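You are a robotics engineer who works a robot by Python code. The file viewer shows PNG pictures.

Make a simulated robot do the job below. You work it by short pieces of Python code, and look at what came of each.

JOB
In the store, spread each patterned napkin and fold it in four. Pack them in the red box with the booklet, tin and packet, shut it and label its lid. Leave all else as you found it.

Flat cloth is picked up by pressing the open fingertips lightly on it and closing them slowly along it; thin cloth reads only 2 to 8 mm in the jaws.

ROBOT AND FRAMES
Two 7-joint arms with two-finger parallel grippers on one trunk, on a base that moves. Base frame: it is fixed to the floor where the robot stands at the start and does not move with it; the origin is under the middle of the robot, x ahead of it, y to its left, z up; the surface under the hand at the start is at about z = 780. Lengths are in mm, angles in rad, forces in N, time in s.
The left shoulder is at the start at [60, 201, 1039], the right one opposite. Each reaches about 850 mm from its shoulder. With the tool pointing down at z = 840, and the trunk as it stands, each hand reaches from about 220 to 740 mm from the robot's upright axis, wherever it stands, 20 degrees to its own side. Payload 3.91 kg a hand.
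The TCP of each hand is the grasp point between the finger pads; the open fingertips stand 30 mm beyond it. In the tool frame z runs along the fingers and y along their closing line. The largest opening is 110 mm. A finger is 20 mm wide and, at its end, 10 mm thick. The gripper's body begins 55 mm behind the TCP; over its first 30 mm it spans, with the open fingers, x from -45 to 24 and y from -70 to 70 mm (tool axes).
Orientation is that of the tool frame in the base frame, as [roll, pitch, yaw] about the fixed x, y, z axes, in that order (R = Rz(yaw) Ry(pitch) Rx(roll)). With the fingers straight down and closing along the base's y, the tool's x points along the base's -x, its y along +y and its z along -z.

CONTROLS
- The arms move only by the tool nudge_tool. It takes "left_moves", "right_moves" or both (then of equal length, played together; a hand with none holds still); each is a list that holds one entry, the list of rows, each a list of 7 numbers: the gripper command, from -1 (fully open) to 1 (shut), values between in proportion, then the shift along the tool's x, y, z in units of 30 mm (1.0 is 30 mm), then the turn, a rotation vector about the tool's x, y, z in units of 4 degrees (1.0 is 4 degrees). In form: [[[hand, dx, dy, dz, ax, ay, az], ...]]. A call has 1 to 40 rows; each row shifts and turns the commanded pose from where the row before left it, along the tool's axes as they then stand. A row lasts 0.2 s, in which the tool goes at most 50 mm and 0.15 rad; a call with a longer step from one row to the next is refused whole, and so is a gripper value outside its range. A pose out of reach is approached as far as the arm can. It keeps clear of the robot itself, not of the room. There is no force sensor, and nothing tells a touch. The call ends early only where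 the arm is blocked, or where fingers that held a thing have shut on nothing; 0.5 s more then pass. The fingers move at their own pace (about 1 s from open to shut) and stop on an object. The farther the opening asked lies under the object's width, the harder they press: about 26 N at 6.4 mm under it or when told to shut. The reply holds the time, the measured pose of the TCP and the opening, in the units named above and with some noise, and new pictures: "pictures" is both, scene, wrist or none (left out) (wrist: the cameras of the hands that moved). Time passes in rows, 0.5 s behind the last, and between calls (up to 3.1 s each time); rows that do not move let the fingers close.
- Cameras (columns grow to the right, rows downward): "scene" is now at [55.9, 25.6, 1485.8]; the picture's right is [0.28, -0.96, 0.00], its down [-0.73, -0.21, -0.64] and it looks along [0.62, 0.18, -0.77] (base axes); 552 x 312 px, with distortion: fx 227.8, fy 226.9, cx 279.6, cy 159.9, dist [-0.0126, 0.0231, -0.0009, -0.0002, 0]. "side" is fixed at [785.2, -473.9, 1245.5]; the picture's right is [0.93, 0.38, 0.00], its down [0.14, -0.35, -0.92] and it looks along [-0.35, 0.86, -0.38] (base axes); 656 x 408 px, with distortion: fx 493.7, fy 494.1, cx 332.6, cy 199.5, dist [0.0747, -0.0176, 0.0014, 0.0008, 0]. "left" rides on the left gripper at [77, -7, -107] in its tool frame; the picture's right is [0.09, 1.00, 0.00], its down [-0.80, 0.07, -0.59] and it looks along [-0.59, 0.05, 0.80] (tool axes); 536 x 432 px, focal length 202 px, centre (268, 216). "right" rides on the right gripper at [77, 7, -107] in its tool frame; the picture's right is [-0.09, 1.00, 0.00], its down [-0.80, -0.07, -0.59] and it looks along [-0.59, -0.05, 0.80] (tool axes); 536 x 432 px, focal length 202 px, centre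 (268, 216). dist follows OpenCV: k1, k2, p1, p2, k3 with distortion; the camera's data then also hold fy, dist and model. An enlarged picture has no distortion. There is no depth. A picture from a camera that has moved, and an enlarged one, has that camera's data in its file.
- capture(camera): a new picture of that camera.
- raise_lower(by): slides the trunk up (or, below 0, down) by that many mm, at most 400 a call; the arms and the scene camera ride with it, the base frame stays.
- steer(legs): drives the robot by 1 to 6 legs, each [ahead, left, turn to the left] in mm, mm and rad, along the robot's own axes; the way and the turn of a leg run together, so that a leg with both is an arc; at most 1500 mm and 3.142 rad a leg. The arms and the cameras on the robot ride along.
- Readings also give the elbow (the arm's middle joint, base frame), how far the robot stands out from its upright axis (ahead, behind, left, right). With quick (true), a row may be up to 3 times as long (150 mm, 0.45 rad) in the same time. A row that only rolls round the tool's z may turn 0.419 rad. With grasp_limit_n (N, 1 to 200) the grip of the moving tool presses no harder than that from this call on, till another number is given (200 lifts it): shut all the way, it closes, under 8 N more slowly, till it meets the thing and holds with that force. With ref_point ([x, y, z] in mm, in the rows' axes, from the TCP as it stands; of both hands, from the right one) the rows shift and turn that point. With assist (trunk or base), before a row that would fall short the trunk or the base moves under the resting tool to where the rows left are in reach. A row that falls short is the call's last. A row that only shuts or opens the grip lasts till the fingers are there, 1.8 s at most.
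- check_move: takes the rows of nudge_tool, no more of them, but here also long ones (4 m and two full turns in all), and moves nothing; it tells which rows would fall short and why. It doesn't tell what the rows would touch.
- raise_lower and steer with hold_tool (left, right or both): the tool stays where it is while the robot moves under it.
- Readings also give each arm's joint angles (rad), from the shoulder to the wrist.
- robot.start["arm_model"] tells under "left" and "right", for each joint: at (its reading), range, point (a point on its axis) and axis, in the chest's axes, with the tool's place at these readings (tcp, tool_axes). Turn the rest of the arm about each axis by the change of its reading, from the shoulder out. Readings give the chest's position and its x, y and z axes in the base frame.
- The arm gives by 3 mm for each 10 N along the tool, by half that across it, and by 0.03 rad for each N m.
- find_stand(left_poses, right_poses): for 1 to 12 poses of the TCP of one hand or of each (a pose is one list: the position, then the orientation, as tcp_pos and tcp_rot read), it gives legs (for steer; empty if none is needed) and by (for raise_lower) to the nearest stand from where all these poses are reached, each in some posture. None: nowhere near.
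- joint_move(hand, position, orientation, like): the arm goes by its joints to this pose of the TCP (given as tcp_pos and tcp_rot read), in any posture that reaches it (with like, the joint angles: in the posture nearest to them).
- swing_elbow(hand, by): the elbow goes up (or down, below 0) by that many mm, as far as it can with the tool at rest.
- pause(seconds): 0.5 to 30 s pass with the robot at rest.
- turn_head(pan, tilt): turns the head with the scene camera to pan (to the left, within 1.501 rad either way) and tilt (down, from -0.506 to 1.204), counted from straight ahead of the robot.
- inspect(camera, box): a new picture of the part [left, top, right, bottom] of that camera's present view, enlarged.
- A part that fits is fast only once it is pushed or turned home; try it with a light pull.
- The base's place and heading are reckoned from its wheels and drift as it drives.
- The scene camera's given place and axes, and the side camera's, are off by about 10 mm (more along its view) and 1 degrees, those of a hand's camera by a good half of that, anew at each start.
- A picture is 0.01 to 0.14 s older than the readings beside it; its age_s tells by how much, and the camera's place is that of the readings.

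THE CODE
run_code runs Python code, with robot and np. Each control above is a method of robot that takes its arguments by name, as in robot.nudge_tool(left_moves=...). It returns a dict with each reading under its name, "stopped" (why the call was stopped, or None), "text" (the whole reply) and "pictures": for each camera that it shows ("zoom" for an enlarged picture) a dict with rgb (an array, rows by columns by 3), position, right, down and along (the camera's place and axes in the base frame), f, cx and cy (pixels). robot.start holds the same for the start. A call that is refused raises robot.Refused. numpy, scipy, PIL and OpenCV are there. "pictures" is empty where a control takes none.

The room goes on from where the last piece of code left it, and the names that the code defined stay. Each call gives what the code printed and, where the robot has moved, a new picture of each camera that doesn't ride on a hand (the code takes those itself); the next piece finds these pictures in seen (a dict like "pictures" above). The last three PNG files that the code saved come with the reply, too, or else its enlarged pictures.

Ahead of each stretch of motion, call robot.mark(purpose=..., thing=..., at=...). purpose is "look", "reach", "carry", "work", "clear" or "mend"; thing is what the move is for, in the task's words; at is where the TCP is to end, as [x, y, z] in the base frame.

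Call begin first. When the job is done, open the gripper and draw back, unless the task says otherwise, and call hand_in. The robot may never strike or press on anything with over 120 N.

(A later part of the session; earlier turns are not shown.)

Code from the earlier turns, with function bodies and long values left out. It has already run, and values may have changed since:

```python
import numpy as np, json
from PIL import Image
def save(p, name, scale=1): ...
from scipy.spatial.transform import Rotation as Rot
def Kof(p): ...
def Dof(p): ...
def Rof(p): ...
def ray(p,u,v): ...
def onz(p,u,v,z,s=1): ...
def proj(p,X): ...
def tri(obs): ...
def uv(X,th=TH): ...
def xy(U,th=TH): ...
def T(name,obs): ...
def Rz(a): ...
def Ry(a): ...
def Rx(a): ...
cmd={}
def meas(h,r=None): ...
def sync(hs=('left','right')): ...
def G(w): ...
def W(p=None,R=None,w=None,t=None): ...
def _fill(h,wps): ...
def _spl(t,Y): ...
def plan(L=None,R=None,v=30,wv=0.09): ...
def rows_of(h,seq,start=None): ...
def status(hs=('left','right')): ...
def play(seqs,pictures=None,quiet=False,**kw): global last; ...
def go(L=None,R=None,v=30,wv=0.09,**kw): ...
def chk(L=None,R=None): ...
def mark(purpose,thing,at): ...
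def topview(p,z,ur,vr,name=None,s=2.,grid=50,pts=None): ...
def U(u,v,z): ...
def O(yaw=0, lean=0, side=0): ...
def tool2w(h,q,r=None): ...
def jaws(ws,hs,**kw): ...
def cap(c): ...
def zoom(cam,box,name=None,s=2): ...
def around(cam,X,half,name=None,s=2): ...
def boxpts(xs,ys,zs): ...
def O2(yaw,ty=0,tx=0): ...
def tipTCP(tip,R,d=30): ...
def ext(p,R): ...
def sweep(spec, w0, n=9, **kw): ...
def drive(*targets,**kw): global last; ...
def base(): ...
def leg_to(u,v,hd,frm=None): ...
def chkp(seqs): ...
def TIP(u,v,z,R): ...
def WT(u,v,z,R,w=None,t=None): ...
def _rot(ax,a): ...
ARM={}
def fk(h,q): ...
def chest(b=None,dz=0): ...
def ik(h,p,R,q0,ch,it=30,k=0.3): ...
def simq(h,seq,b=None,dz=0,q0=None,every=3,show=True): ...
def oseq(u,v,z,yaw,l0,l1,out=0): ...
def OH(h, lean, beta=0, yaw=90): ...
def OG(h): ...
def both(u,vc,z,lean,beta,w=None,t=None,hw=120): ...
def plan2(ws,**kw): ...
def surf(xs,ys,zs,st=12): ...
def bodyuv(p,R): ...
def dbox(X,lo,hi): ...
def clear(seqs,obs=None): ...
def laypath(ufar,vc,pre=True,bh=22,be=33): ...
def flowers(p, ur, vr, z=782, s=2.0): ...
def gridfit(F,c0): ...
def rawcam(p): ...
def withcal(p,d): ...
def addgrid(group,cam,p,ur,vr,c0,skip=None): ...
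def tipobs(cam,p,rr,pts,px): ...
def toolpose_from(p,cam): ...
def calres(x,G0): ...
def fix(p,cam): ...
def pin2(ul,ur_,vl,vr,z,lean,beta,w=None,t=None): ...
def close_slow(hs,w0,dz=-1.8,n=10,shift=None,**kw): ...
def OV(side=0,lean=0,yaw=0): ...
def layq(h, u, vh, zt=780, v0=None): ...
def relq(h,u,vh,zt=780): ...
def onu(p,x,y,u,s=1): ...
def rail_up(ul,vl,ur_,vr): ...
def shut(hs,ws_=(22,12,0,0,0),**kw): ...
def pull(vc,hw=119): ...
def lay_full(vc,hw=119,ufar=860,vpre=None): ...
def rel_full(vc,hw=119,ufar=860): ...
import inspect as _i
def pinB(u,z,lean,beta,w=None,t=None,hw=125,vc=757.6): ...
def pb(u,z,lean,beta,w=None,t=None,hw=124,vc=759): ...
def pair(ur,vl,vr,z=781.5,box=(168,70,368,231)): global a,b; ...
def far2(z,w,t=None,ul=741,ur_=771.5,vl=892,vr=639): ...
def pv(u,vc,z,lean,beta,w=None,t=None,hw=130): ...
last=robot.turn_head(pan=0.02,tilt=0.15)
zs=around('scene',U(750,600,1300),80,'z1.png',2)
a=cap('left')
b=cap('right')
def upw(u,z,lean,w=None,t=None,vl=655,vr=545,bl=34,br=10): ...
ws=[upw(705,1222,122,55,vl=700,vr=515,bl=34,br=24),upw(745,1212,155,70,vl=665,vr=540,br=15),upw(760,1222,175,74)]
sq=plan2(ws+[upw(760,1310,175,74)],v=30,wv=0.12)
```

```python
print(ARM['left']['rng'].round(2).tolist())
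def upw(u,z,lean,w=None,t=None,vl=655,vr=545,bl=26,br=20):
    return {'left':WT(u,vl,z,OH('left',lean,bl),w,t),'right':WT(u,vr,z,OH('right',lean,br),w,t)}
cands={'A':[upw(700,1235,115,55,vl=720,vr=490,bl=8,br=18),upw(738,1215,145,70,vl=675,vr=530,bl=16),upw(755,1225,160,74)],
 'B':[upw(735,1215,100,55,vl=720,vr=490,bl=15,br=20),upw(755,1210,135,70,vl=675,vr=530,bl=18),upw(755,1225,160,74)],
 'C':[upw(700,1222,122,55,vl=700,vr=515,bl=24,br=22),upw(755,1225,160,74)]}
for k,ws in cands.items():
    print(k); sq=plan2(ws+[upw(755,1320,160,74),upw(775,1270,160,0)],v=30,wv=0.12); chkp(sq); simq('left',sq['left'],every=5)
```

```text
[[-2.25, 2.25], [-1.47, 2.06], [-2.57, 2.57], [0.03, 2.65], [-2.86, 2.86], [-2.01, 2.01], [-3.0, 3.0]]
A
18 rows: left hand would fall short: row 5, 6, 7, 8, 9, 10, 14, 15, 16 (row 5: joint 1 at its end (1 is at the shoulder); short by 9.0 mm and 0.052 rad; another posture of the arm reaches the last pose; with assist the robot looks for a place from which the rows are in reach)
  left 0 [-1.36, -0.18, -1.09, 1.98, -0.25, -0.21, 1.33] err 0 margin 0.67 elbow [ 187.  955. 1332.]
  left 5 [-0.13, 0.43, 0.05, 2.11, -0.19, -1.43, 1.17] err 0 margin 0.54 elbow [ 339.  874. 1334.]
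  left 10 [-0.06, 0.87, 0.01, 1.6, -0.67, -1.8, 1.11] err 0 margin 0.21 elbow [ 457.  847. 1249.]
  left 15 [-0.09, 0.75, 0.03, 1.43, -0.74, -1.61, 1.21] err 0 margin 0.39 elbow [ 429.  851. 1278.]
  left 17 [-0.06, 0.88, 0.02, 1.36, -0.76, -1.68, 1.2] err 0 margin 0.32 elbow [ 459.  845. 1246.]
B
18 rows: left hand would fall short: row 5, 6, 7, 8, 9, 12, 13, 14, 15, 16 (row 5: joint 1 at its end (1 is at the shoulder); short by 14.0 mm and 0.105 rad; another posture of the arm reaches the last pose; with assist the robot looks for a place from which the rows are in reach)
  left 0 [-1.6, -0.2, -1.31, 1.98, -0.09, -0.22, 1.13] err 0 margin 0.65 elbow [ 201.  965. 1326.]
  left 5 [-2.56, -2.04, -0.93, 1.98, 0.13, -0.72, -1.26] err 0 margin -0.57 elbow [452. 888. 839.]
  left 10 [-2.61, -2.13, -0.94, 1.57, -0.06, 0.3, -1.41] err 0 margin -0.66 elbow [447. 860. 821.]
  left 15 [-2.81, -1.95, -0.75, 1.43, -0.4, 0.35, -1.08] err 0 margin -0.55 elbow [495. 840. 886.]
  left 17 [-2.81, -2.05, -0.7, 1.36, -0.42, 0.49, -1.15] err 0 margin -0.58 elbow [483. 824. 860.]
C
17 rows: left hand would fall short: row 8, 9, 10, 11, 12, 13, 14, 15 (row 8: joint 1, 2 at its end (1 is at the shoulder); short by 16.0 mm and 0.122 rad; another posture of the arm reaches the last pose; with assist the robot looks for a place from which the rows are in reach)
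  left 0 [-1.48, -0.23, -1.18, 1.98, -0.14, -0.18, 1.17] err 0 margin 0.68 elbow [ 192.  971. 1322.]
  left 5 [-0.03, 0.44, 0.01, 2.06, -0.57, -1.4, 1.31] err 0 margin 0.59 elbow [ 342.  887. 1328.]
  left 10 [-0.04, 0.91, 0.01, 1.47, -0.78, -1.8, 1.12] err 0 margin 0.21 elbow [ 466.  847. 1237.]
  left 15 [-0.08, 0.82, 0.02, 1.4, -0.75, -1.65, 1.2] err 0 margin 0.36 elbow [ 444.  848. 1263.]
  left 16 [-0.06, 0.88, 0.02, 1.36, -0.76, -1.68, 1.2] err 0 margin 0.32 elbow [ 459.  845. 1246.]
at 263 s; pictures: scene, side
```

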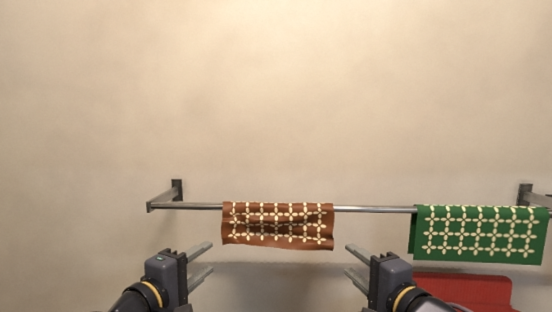

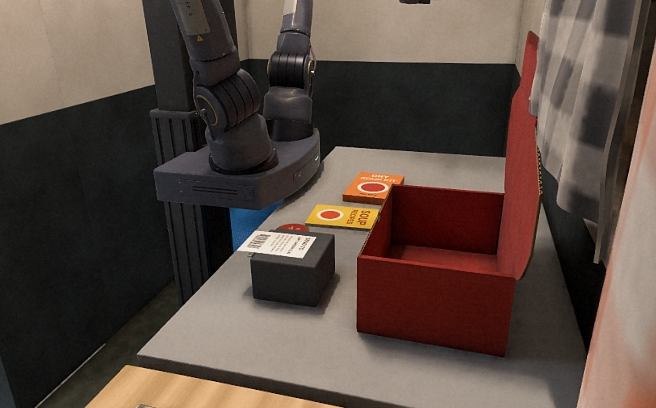

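```python
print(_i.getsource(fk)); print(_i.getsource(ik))
wl=upw(752,1218,160,74)['left']
ch=chest(None,0)
q1,e,pts=ik('left',wl['p'],wl['R'],np.array([-0.06,0.87,0.01,1.6,-0.67,-1.8,1.11]),ch,it=40); print(q1.round(2),e)
q0=np.array(last['left_joint angles'])
for f in np.linspace(0,1,11):
    r=fk('left',q0+(q1-q0)*f,ch); p,R=r[0],r[1]
    if not isinstance(R,Rot): R=Rot.from_matrix(R)
    print(round(f,1),'tip',uv(p+R.apply([0,0,30])).round(),'dir',uv(R.apply([0,0,100])).round())
```

```text
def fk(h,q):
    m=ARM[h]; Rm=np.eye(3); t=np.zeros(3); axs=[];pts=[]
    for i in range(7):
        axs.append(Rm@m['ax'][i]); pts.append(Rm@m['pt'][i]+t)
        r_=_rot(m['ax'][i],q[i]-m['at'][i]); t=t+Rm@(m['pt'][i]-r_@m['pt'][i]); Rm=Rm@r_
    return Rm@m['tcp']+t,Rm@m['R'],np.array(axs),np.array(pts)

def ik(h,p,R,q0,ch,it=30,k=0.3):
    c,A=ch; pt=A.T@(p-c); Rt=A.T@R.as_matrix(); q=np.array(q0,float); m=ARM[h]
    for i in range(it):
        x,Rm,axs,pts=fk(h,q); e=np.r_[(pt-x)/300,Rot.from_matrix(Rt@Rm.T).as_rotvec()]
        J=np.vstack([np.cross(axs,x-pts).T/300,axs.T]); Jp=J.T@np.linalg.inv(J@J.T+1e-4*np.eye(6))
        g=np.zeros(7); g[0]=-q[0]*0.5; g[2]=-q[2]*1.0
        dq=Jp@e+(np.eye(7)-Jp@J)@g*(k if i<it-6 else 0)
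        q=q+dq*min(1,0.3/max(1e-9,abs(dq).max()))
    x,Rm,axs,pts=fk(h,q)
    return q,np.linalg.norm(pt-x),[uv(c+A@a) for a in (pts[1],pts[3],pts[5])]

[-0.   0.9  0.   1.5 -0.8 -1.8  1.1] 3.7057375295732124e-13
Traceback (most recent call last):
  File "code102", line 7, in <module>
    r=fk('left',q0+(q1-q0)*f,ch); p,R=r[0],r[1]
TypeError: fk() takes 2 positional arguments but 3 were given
at 263 s; pictures: none, as the robot has not moved
```

```python
def jpath(h,q1,q0=None,n=11):
    c,A=chest(None,0); q0=np.array(last[h+'_joint angles']) if q0 is None else q0; out=[]
    for f in np.linspace(0,1,n):
        x,Rm,axs,pts=fk(h,q0+(q1-q0)*f); p=c+A@x; R=Rot.from_matrix(A@Rm); out.append((p,R,0))
        print(round(f,1),'tip',uv(p+R.apply([0,0,30])).round(),'dir',uv(R.apply([0,0,100])).round(),'elbow',uv(c+A@pts[3]).round())
    return out
jp=jpath('left',q1); clear({'left':jp})
```

```text
0.0 tip [ 683.  748. 1276.] dir [ 93. -37.  -3.] elbow [ 189.  975. 1320.]
0.1 tip [ 699.  762. 1323.] dir [ 96. -24.  10.] elbow [ 188.  940. 1340.]
0.2 tip [ 710.  757. 1362.] dir [ 95. -17.  25.] elbow [ 198.  905. 1356.]
0.3 tip [ 720.  737. 1388.] dir [ 91. -17.  38.] elbow [ 218.  873. 1365.]
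0.4 tip [ 732.  706. 1397.] dir [ 84. -22.  49.] elbow [ 247.  845. 1368.]
0.5 tip [ 744.  673. 1389.] dir [ 77. -30.  57.] elbow [ 283.  824. 1364.]
0.6 tip [ 754.  645. 1366.] dir [ 68. -38.  62.] elbow [ 323.  811. 1352.]
0.7 tip [ 762.  626. 1333.] dir [ 59. -45.  67.] elbow [ 364.  807. 1333.]
0.8 tip [ 764.  620. 1295.] dir [ 49. -49.  72.] elbow [ 404.  812. 1306.]
0.9 tip [ 761.  630. 1256.] dir [ 40. -49.  78.] elbow [ 440.  826. 1272.]
1.0 tip [ 752.  655. 1218.] dir [ 31. -44.  84.] elbow [ 470.  847. 1232.]
  left clearance {}
at 263 s; pictures: none, as the robot has not moved
```

```python
mark('mend','brown patterned napkin',cmd['left'][0])
last=robot.swing_elbow(hand='left',by=36); print(last['stopped']); status()
for k in ('A','C'):
    sq=plan2(cands[k]+[upw(755,1320,160,74),upw(775,1270,160,0)],v=30,wv=0.12); chkp(sq)
```

```text
None
left uvz [ 657.6  759.5 1276.4] err [ 0.4 -1.7  0.4] rot err 0.2 w 44.8 elbow [ 173.  920. 1349.] q [-0.571, -0.096, -0.398, 1.948, -0.944, -0.204, 2.126]
right uvz [ 658.   438.5 1276. ] err [ 0.8 -0.2  0. ] rot err 0.2 w 44.8 elbow [ 176.  279. 1359.] q [0.456, -0.07, 0.649, 1.953, -0.791, -0.244, 2.051]
18 rows: every row is in reach
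17 rows: every row is in reach
at 266 s; pictures: scene, side
```

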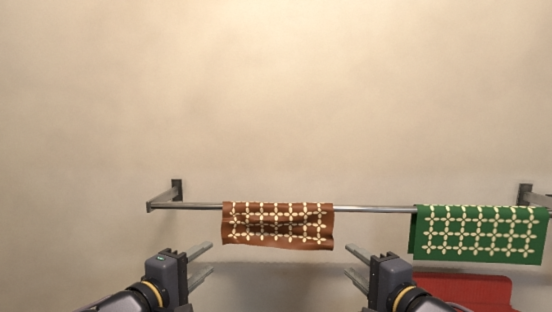

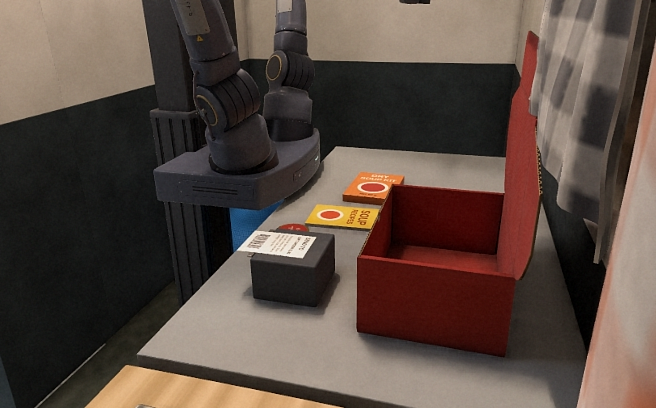

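```python
mark('mend','brown patterned napkin',TIP(755,655,1222,OH('left',160,26)))
sq=plan2([upw(700,1220,122,55,vl=700,vr=515,bl=24,br=22),upw(755,1222,160,74)],v=30,wv=0.12); clear(sq)
if 'every row' in chkp(sq): play(sq)
zs=around('scene',U(750,600,1290),80,'z1.png',2)
a=zoom('left',(118,0,418,242),'l.png',2); b=zoom('right',(118,0,418,242),'r.png',2)
```

```text
left clearance {}
  right clearance {}
12 rows: every row is in reach
rows 12 t 268.5
left uvz [ 745.3  667.2 1196.7] err [-0.5 -0.9  0. ] rot err 0.4 w 73.9 elbow [ 464.  800. 1248.] q [-0.222, 0.932, -0.276, 1.478, -0.595, -1.906, 1.23]
right uvz [ 745.4  534.8 1195.6] err [0.1 0.  0.1] rot err 0.2 w 73.6 elbow [ 487.  273. 1171.] q [0.201, 1.07, 0.559, 1.449, -1.03, -1.609, 0.833]
at 268 s; pictures: scene, side, z1.png, l.png, r.png
```

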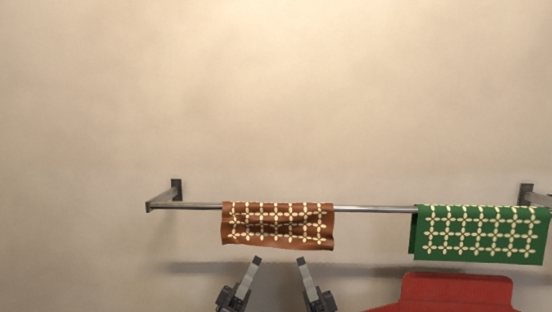

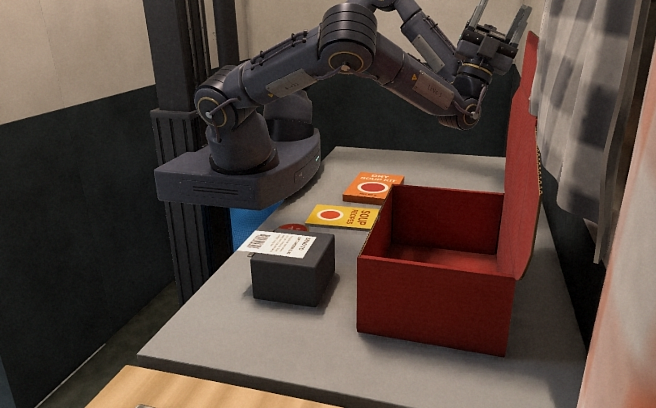

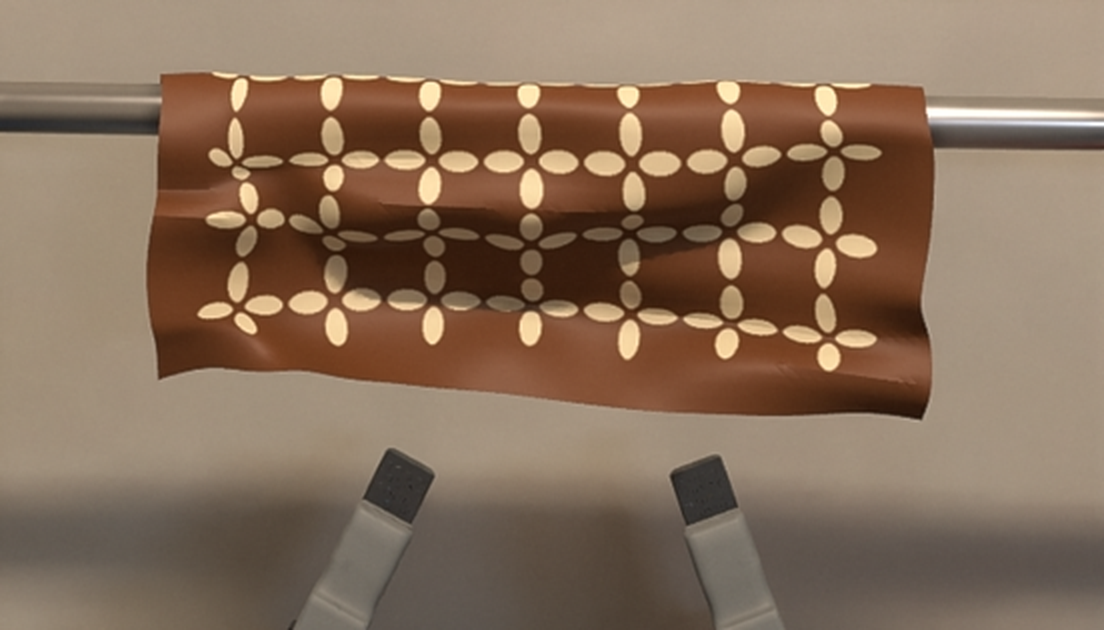

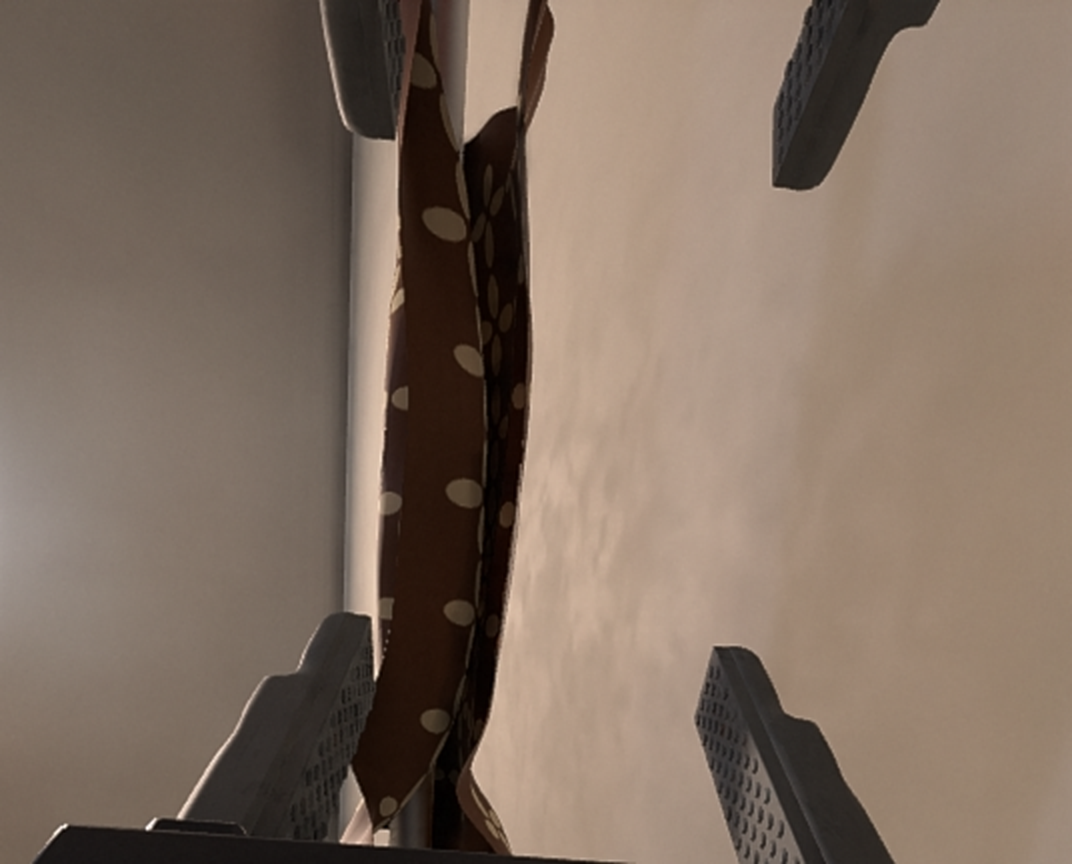

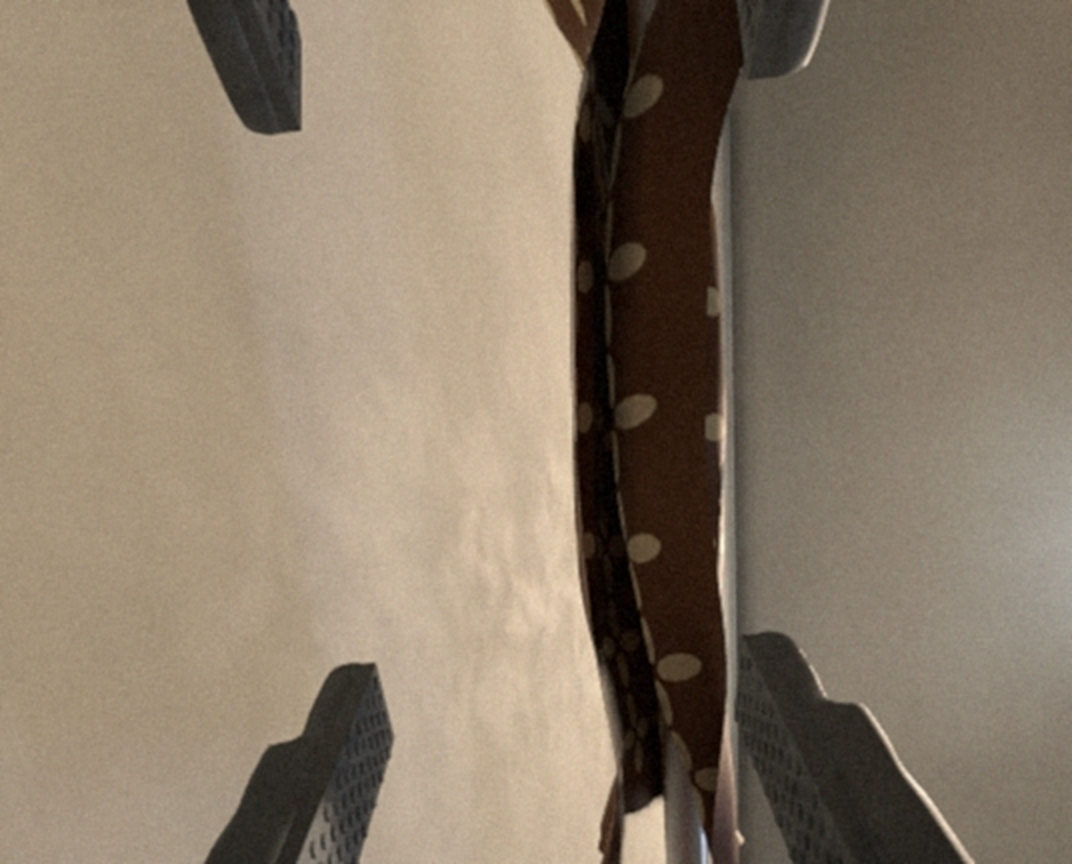

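```python
T('front petal c4',[(a,464,492,2),(b,635,411,2),(zs,529,328,2)])
T('front petal c3',[(a,459,611,2),(b,627,261,2),(zs,433,326,2)])
T('front petal c5',[(a,468,359,2),(b,643,548,2),(zs,628,340,2)])
T('back petal c4',[(a,507,514,2),(b,585,417,2)])
T('back petal c3',[(a,492,625,2),(b,585,276,2)])
T('back petal c5',[(a,519,395,2),(b,587,545,2)])
T('front petal c4 hands only',[(a,464,492,2),(b,635,411,2)])
T('front petal c3 hands only',[(a,459,611,2),(b,627,261,2)])
T('front petal c5 hands only',[(a,468,359,2),(b,643,548,2)])
# the back hem as it was seen from the head at 258 s is not stored; enlarge the present views
a2=zoom('left',(215,80,305,200),None); b2=zoom('right',(240,50,330,170),None)
def gam(p,g=0.5): return (255*(np.array(p['rgb'])/255.)**g).astype(np.uint8)
print(a2['rgb'].shape)
Image.fromarray(np.hstack([gam(a2),gam(b2)])).resize((a2['rgb'].shape[1]*4,a2['rgb'].shape[0]*2),Image.LANCZOS).save('m.png')
```

```text
front petal c4 [ 679.   689.4 1286.2] uv [ 752.7  608.1 1286.2] [1.3, 0.6, 0.7]
front petal c3 [ 675.8  723.4 1286.2] uv [ 753.3  642.2 1286.2] [1.2, 1.0, 0.4]
front petal c5 [ 681.2  654.7 1282.9] uv [ 750.9  573.4 1282.9] [1.3, 0.5, 0.8]
back petal c4 [ 694.6  693.3 1292.4] uv [ 768.6  610.2 1292.4] [0.3, 0.3]
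back petal c3 [ 688.6  727.  1293. ] uv [ 766.5  644.3 1293. ] [0.4, 0.4]
back petal c5 [ 699.5  659.3 1291.2] uv [ 769.6  575.9 1291.2] [0.4, 0.4]
front petal c4 hands only [ 677.7  689.  1281.1] uv [ 751.3  607.9 1281.1] [0.4, 0.4]
front petal c3 hands only [ 674.3  722.3 1280.5] uv [ 751.7  641.3 1280.5] [0.4, 0.4]
front petal c5 hands only [ 679.9  655.  1278.5] uv [ 749.7  573.8 1278.5] [0.5, 0.5]
(432, 536, 3)
at 268 s; pictures: none, as the robot has not moved
```

```python
Image.fromarray(gam(a2)).resize((1072,864),Image.LANCZOS).save('l.png')
Image.fromarray(gam(b2)).resize((1072,864),Image.LANCZOS).save('r.png')
```

```text
at 268 s; pictures: l.png, r.png
```

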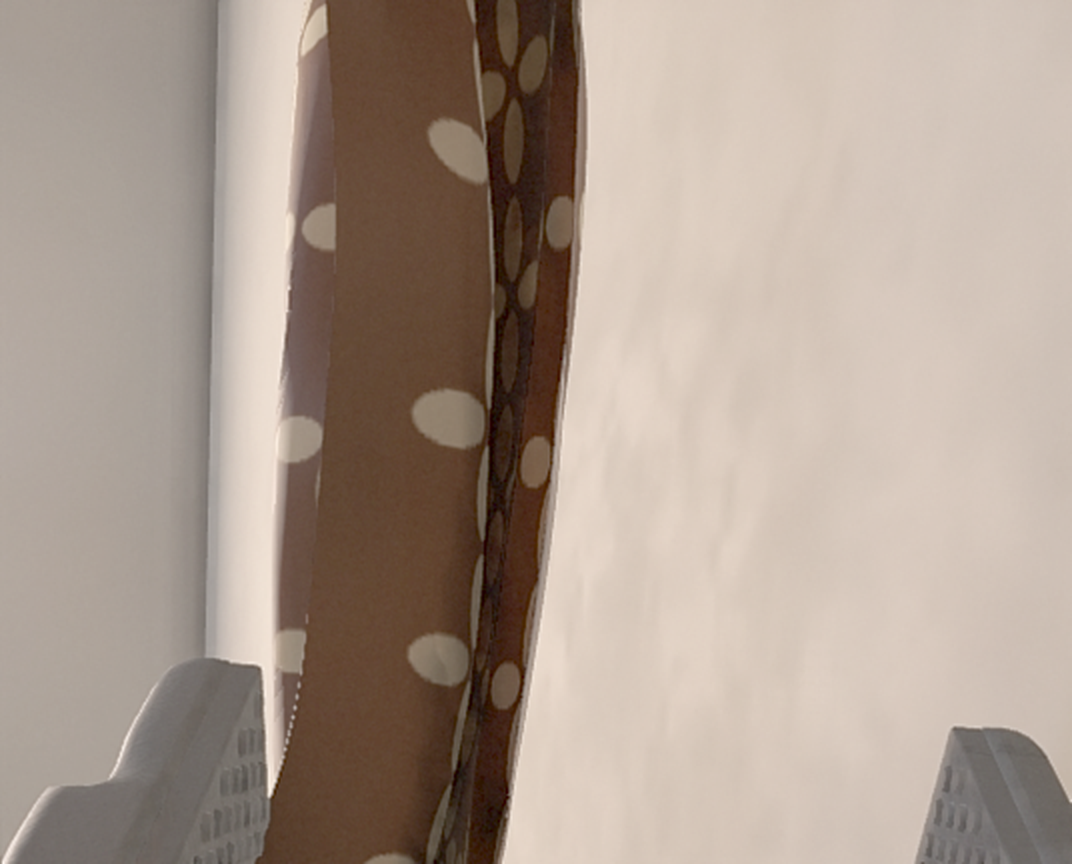

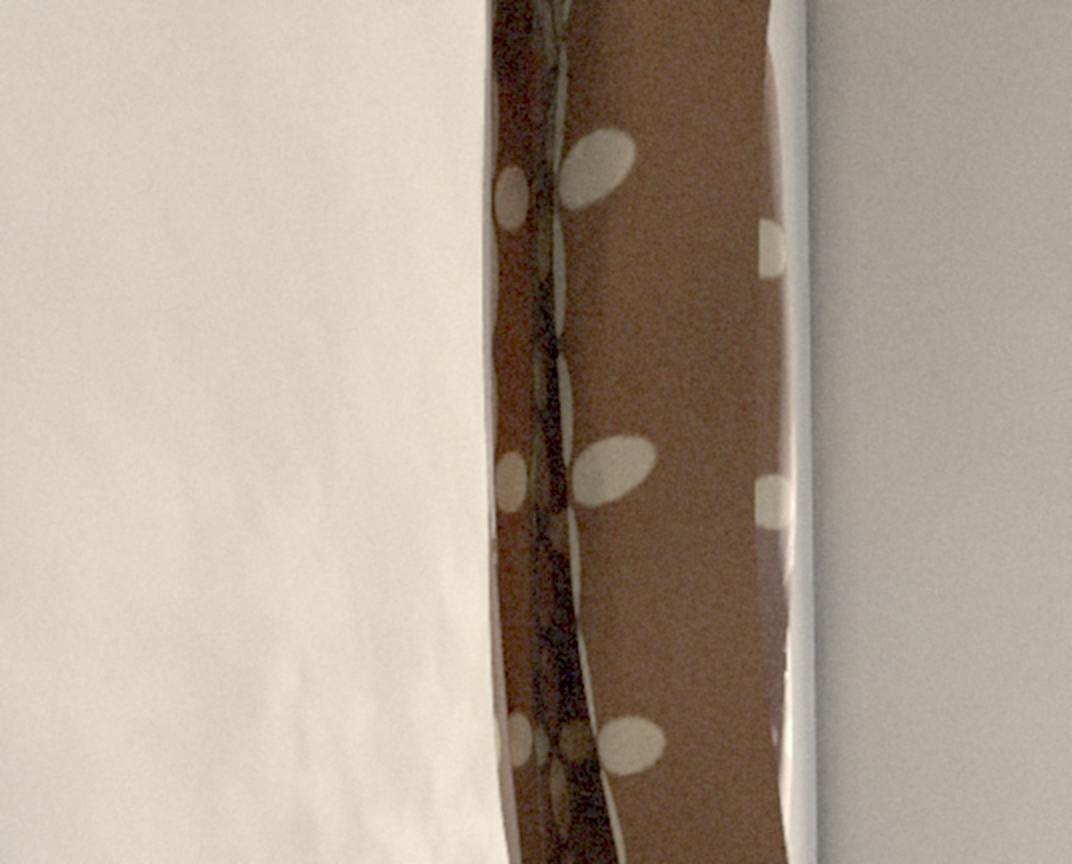

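```python
mark('mend','brown patterned napkin',TIP(773,662,1296,OH('left',160,26)))
k_=dict(vl=662,vr=556)
sq=plan2([upw(741,1262,160,70,**k_),upw(750,1303,160,66,**k_),upw(762,1299,160,36,t=3,**k_),upw(771,1296,160,12,t=3,**k_),upw(772,1296,160,0,t=1,**k_)],v=16)
for h in sq: sq[h].append(sq[h][-1])
clear(sq)
if 'every row' in chkp(sq): play(sq)
zs=around('scene',U(750,600,1300),70,'z1.png',2)
a=zoom('left',(168,40,368,201),None); b=zoom('right',(168,40,368,201),None)
Image.fromarray(gam(a,.6)).resize((1072,864),Image.LANCZOS).save('l.png')
Image.fromarray(gam(b,.6)).resize((1072,864),Image.LANCZOS).save('r.png')
```

```text
left clearance {}
  right clearance {}
14 rows: every row is in reach
rows 14 t 272.1
left uvz [ 763.3  674.  1270.4] err [ 0.5 -1.1 -0.3] rot err 0.1 w 2.2 elbow [ 443.  810. 1273.] q [-0.234, 0.831, -0.25, 1.377, -0.59, -1.726, 1.325]
right uvz [ 763.5  545.5 1269.8] err [ 1.1 -0.3  0.3] rot err 0.2 w 2.0 elbow [ 475.  283. 1201.] q [0.141, 0.984, 0.607, 1.351, -0.955, -1.447, 0.902]
at 272 s; pictures: scene, side, z1.png, l.png, r.png
```

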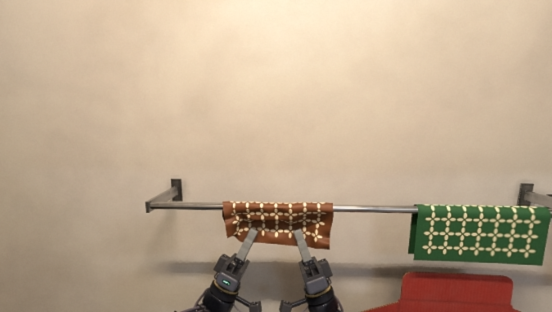

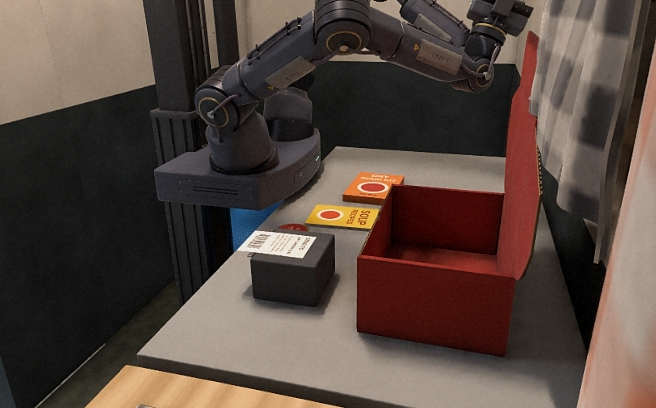

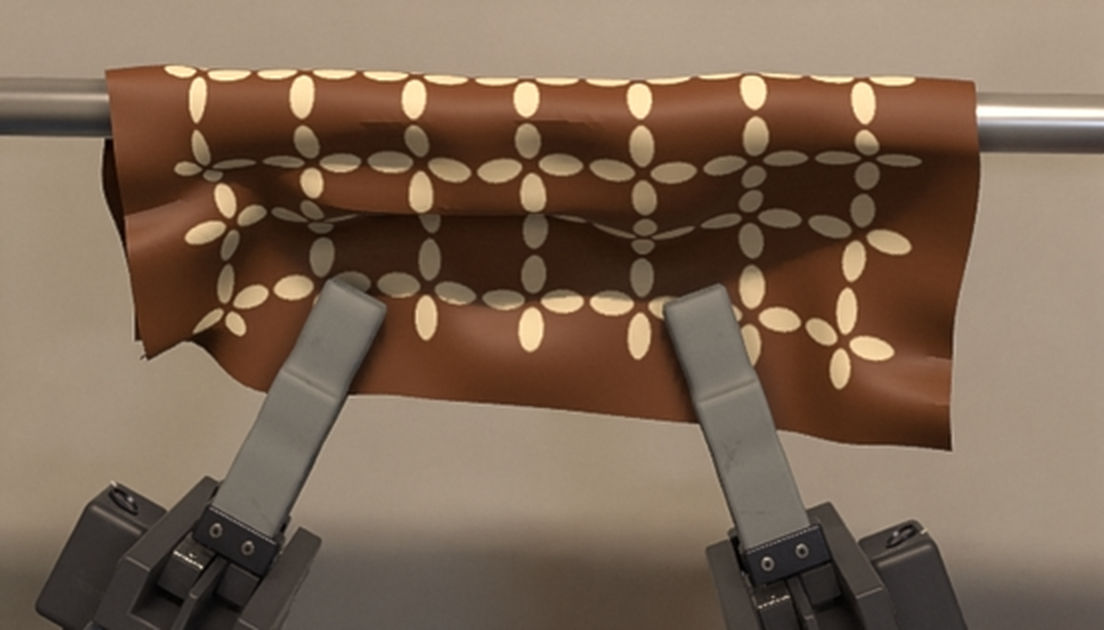

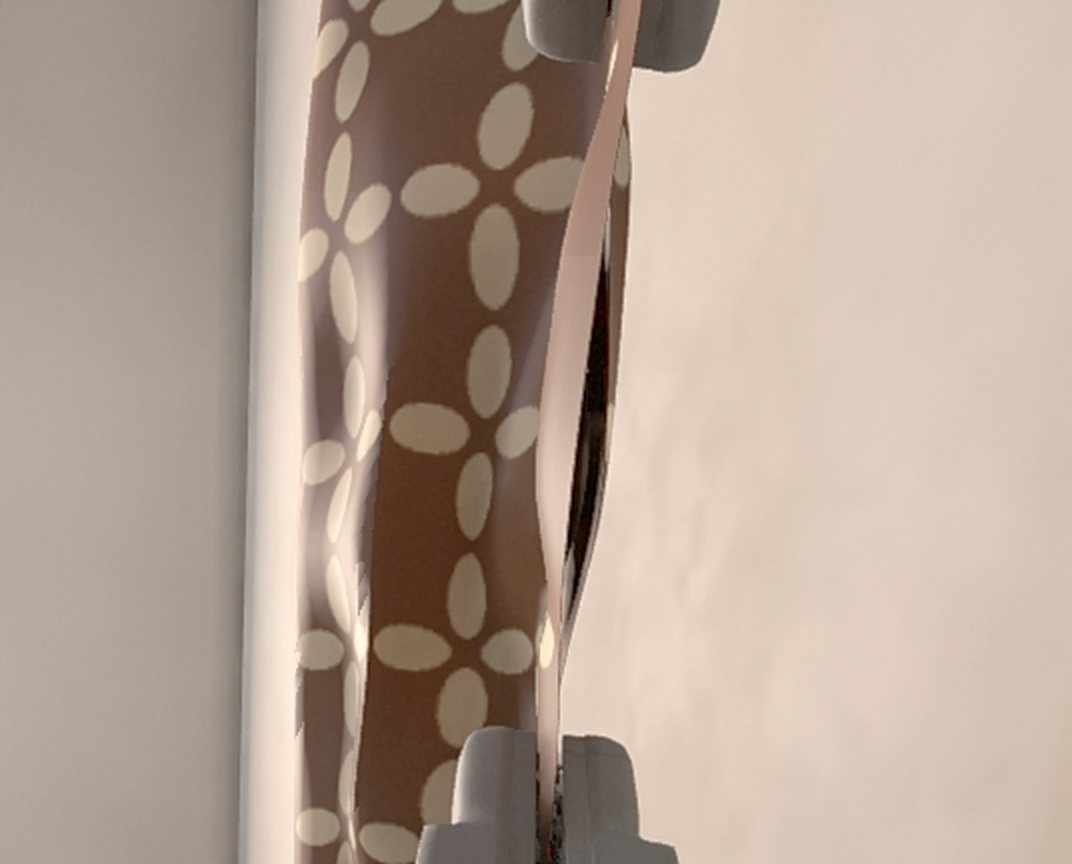

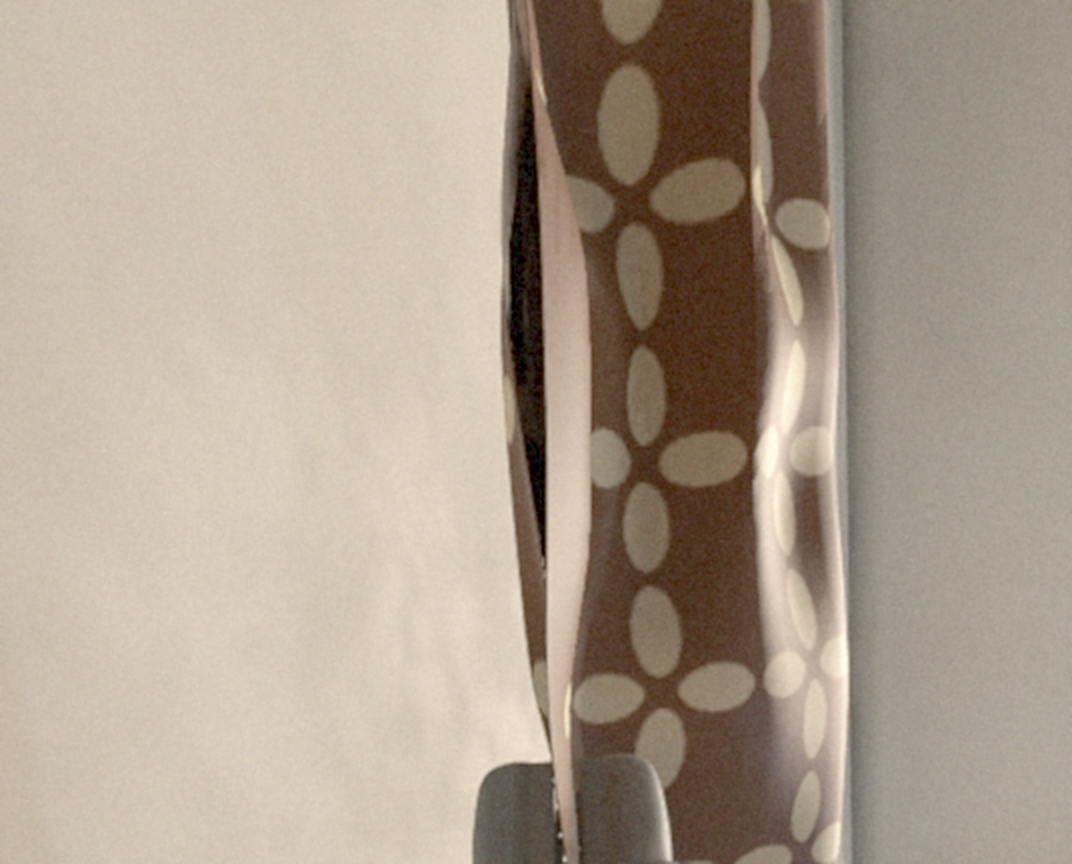

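```python
mark('mend','brown patterned napkin',TIP(765,663,1270,OH('left',160,26)))
def perr(h):
    p,R=meas(h); return uv(p-cmd[h][0])
for z,u in ((1284,768),(1277,766),(1272,765),(1268,764),(1264,764)):
    play(plan2([upw(u,z,160,0,vl=663,vr=555)],v=7),quiet=True)
    e=[perr(h) for h in ('left','right')]; print(z,e,last['left_grip_width'],last['right_grip_width'])
    if max(e[0][2],e[1][2])>1.6: break
zs=around('scene',U(750,600,1300),70,'z1.png',2)
a=zoom('left',(168,40,368,201),None); b=zoom('right',(168,40,368,201),None)
Image.fromarray(gam(a,.6)).resize((1072,864),Image.LANCZOS).save('l.png')
Image.fromarray(gam(b,.6)).resize((1072,864),Image.LANCZOS).save('r.png')
```

```text
1284 [array([-0.1, -0.9, -0.6]), array([0.1, 0.7, 1.4])] 2.2 2.0
1277 [array([ 0.3, -1.3,  0. ]), array([-0.3,  0.9,  3.6])] 2.2 2.0
at 275 s; pictures: scene, side, z1.png, l.png, r.png
```

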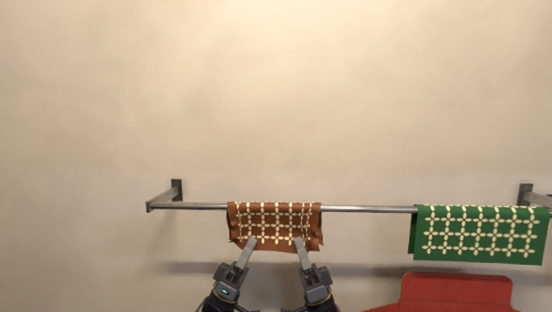

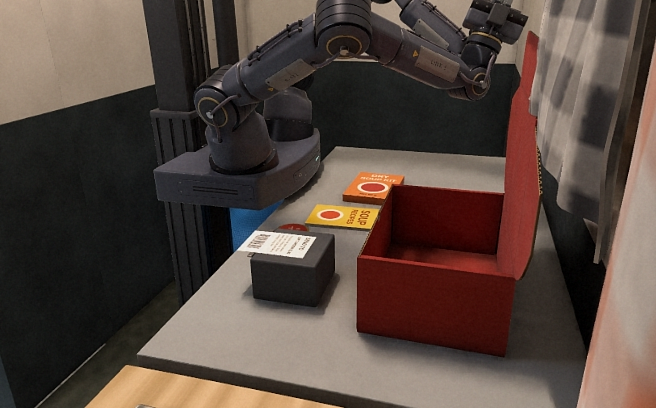

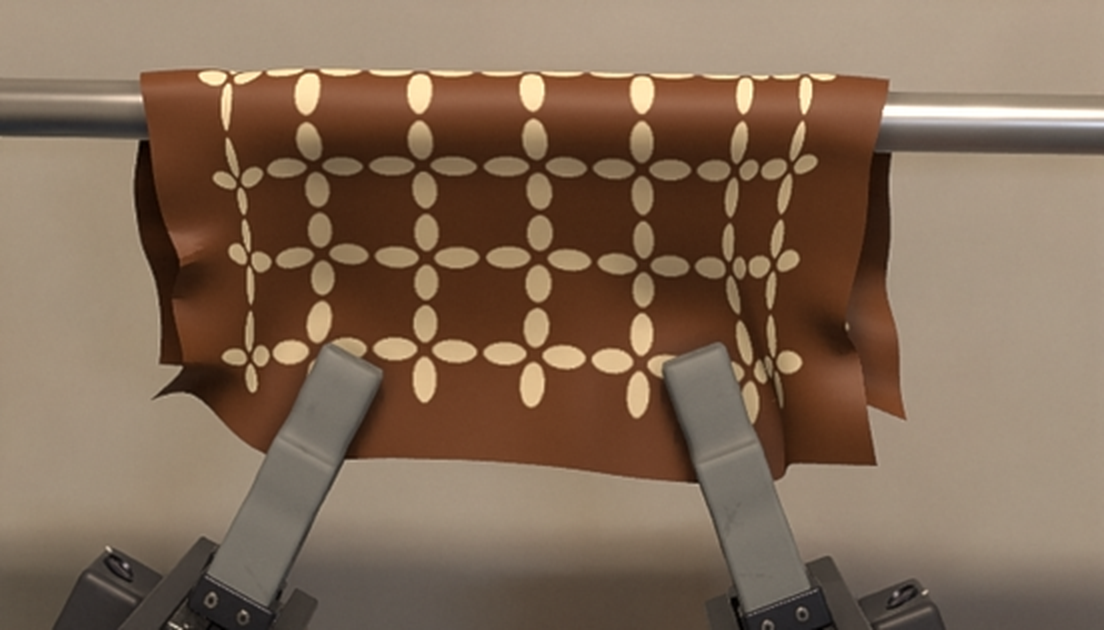

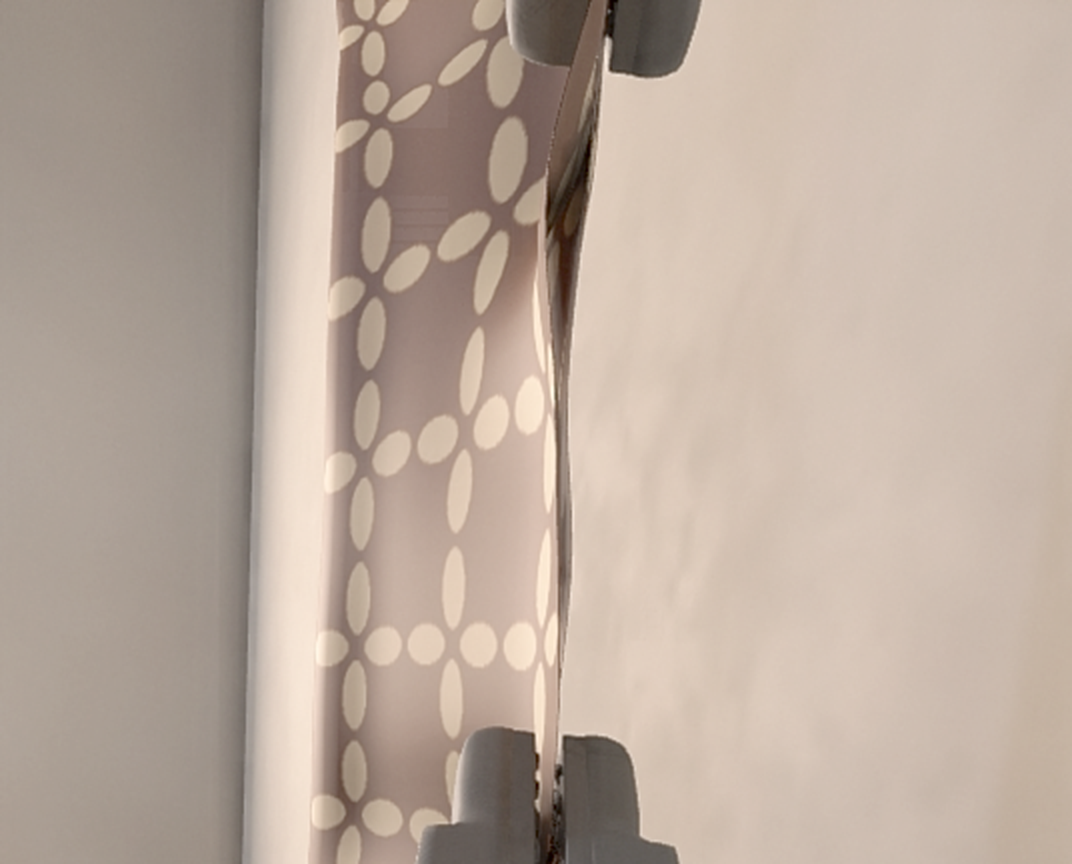

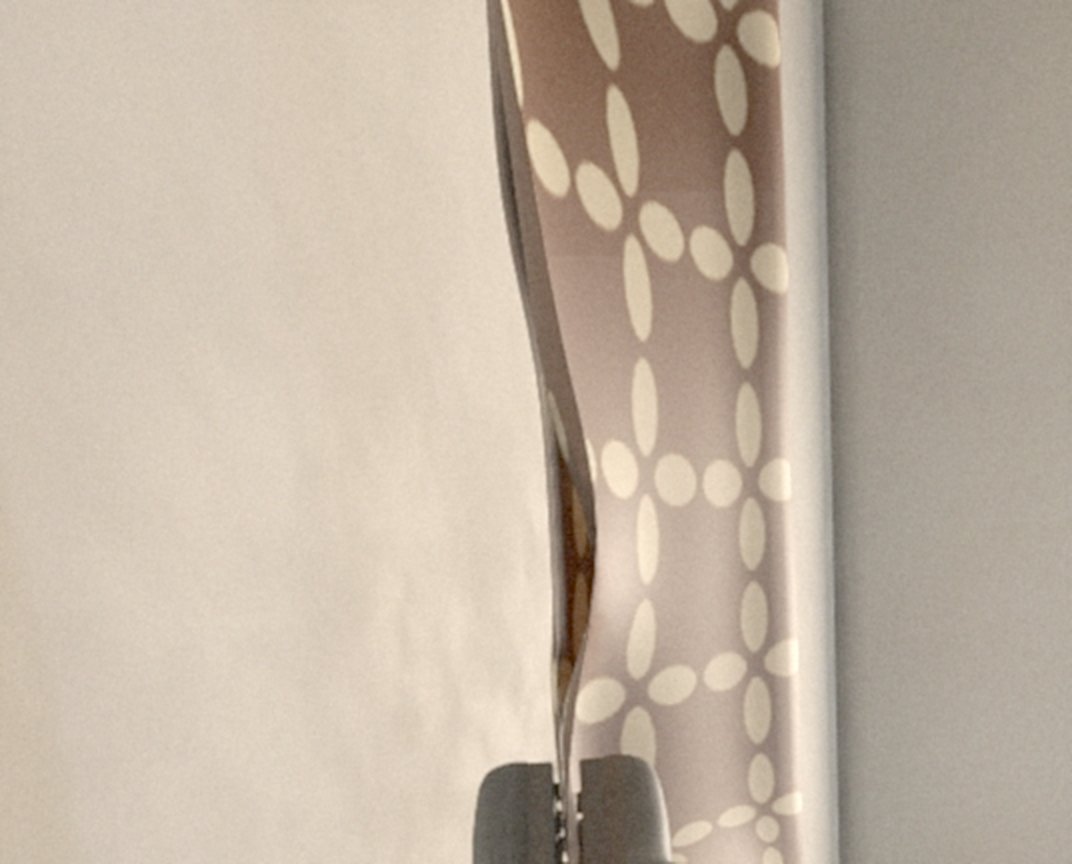

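```python
play(plan2([upw(766,1287,160,0,vl=663,vr=555)],v=7))
zs=around('scene',U(750,600,1300),70,'z1.png',2)
a=zoom('left',(168,0,368,161),None); b=zoom('right',(168,0,368,161),None)
Image.fromarray(gam(a,.6)).resize((1072,864),Image.LANCZOS).save('l.png')
Image.fromarray(gam(b,.6)).resize((1072,864),Image.LANCZOS).save('r.png')
```

```text
rows 2 t 276.0
left uvz [ 757.3  675.8 1260.7] err [ 0.5 -0.3 -1. ] rot err 0.1 w 2.2 elbow [ 442.  808. 1273.] q [-0.243, 0.834, -0.276, 1.412, -0.583, -1.766, 1.319]
right uvz [ 757.5  544.6 1260.1] err [ 1.2 -0.1 -0.4] rot err 0.2 w 2.0 elbow [ 476.  280. 1200.] q [0.152, 0.988, 0.604, 1.384, -0.962, -1.475, 0.885]
at 276 s; pictures: scene, side, z1.png, l.png, r.png
```

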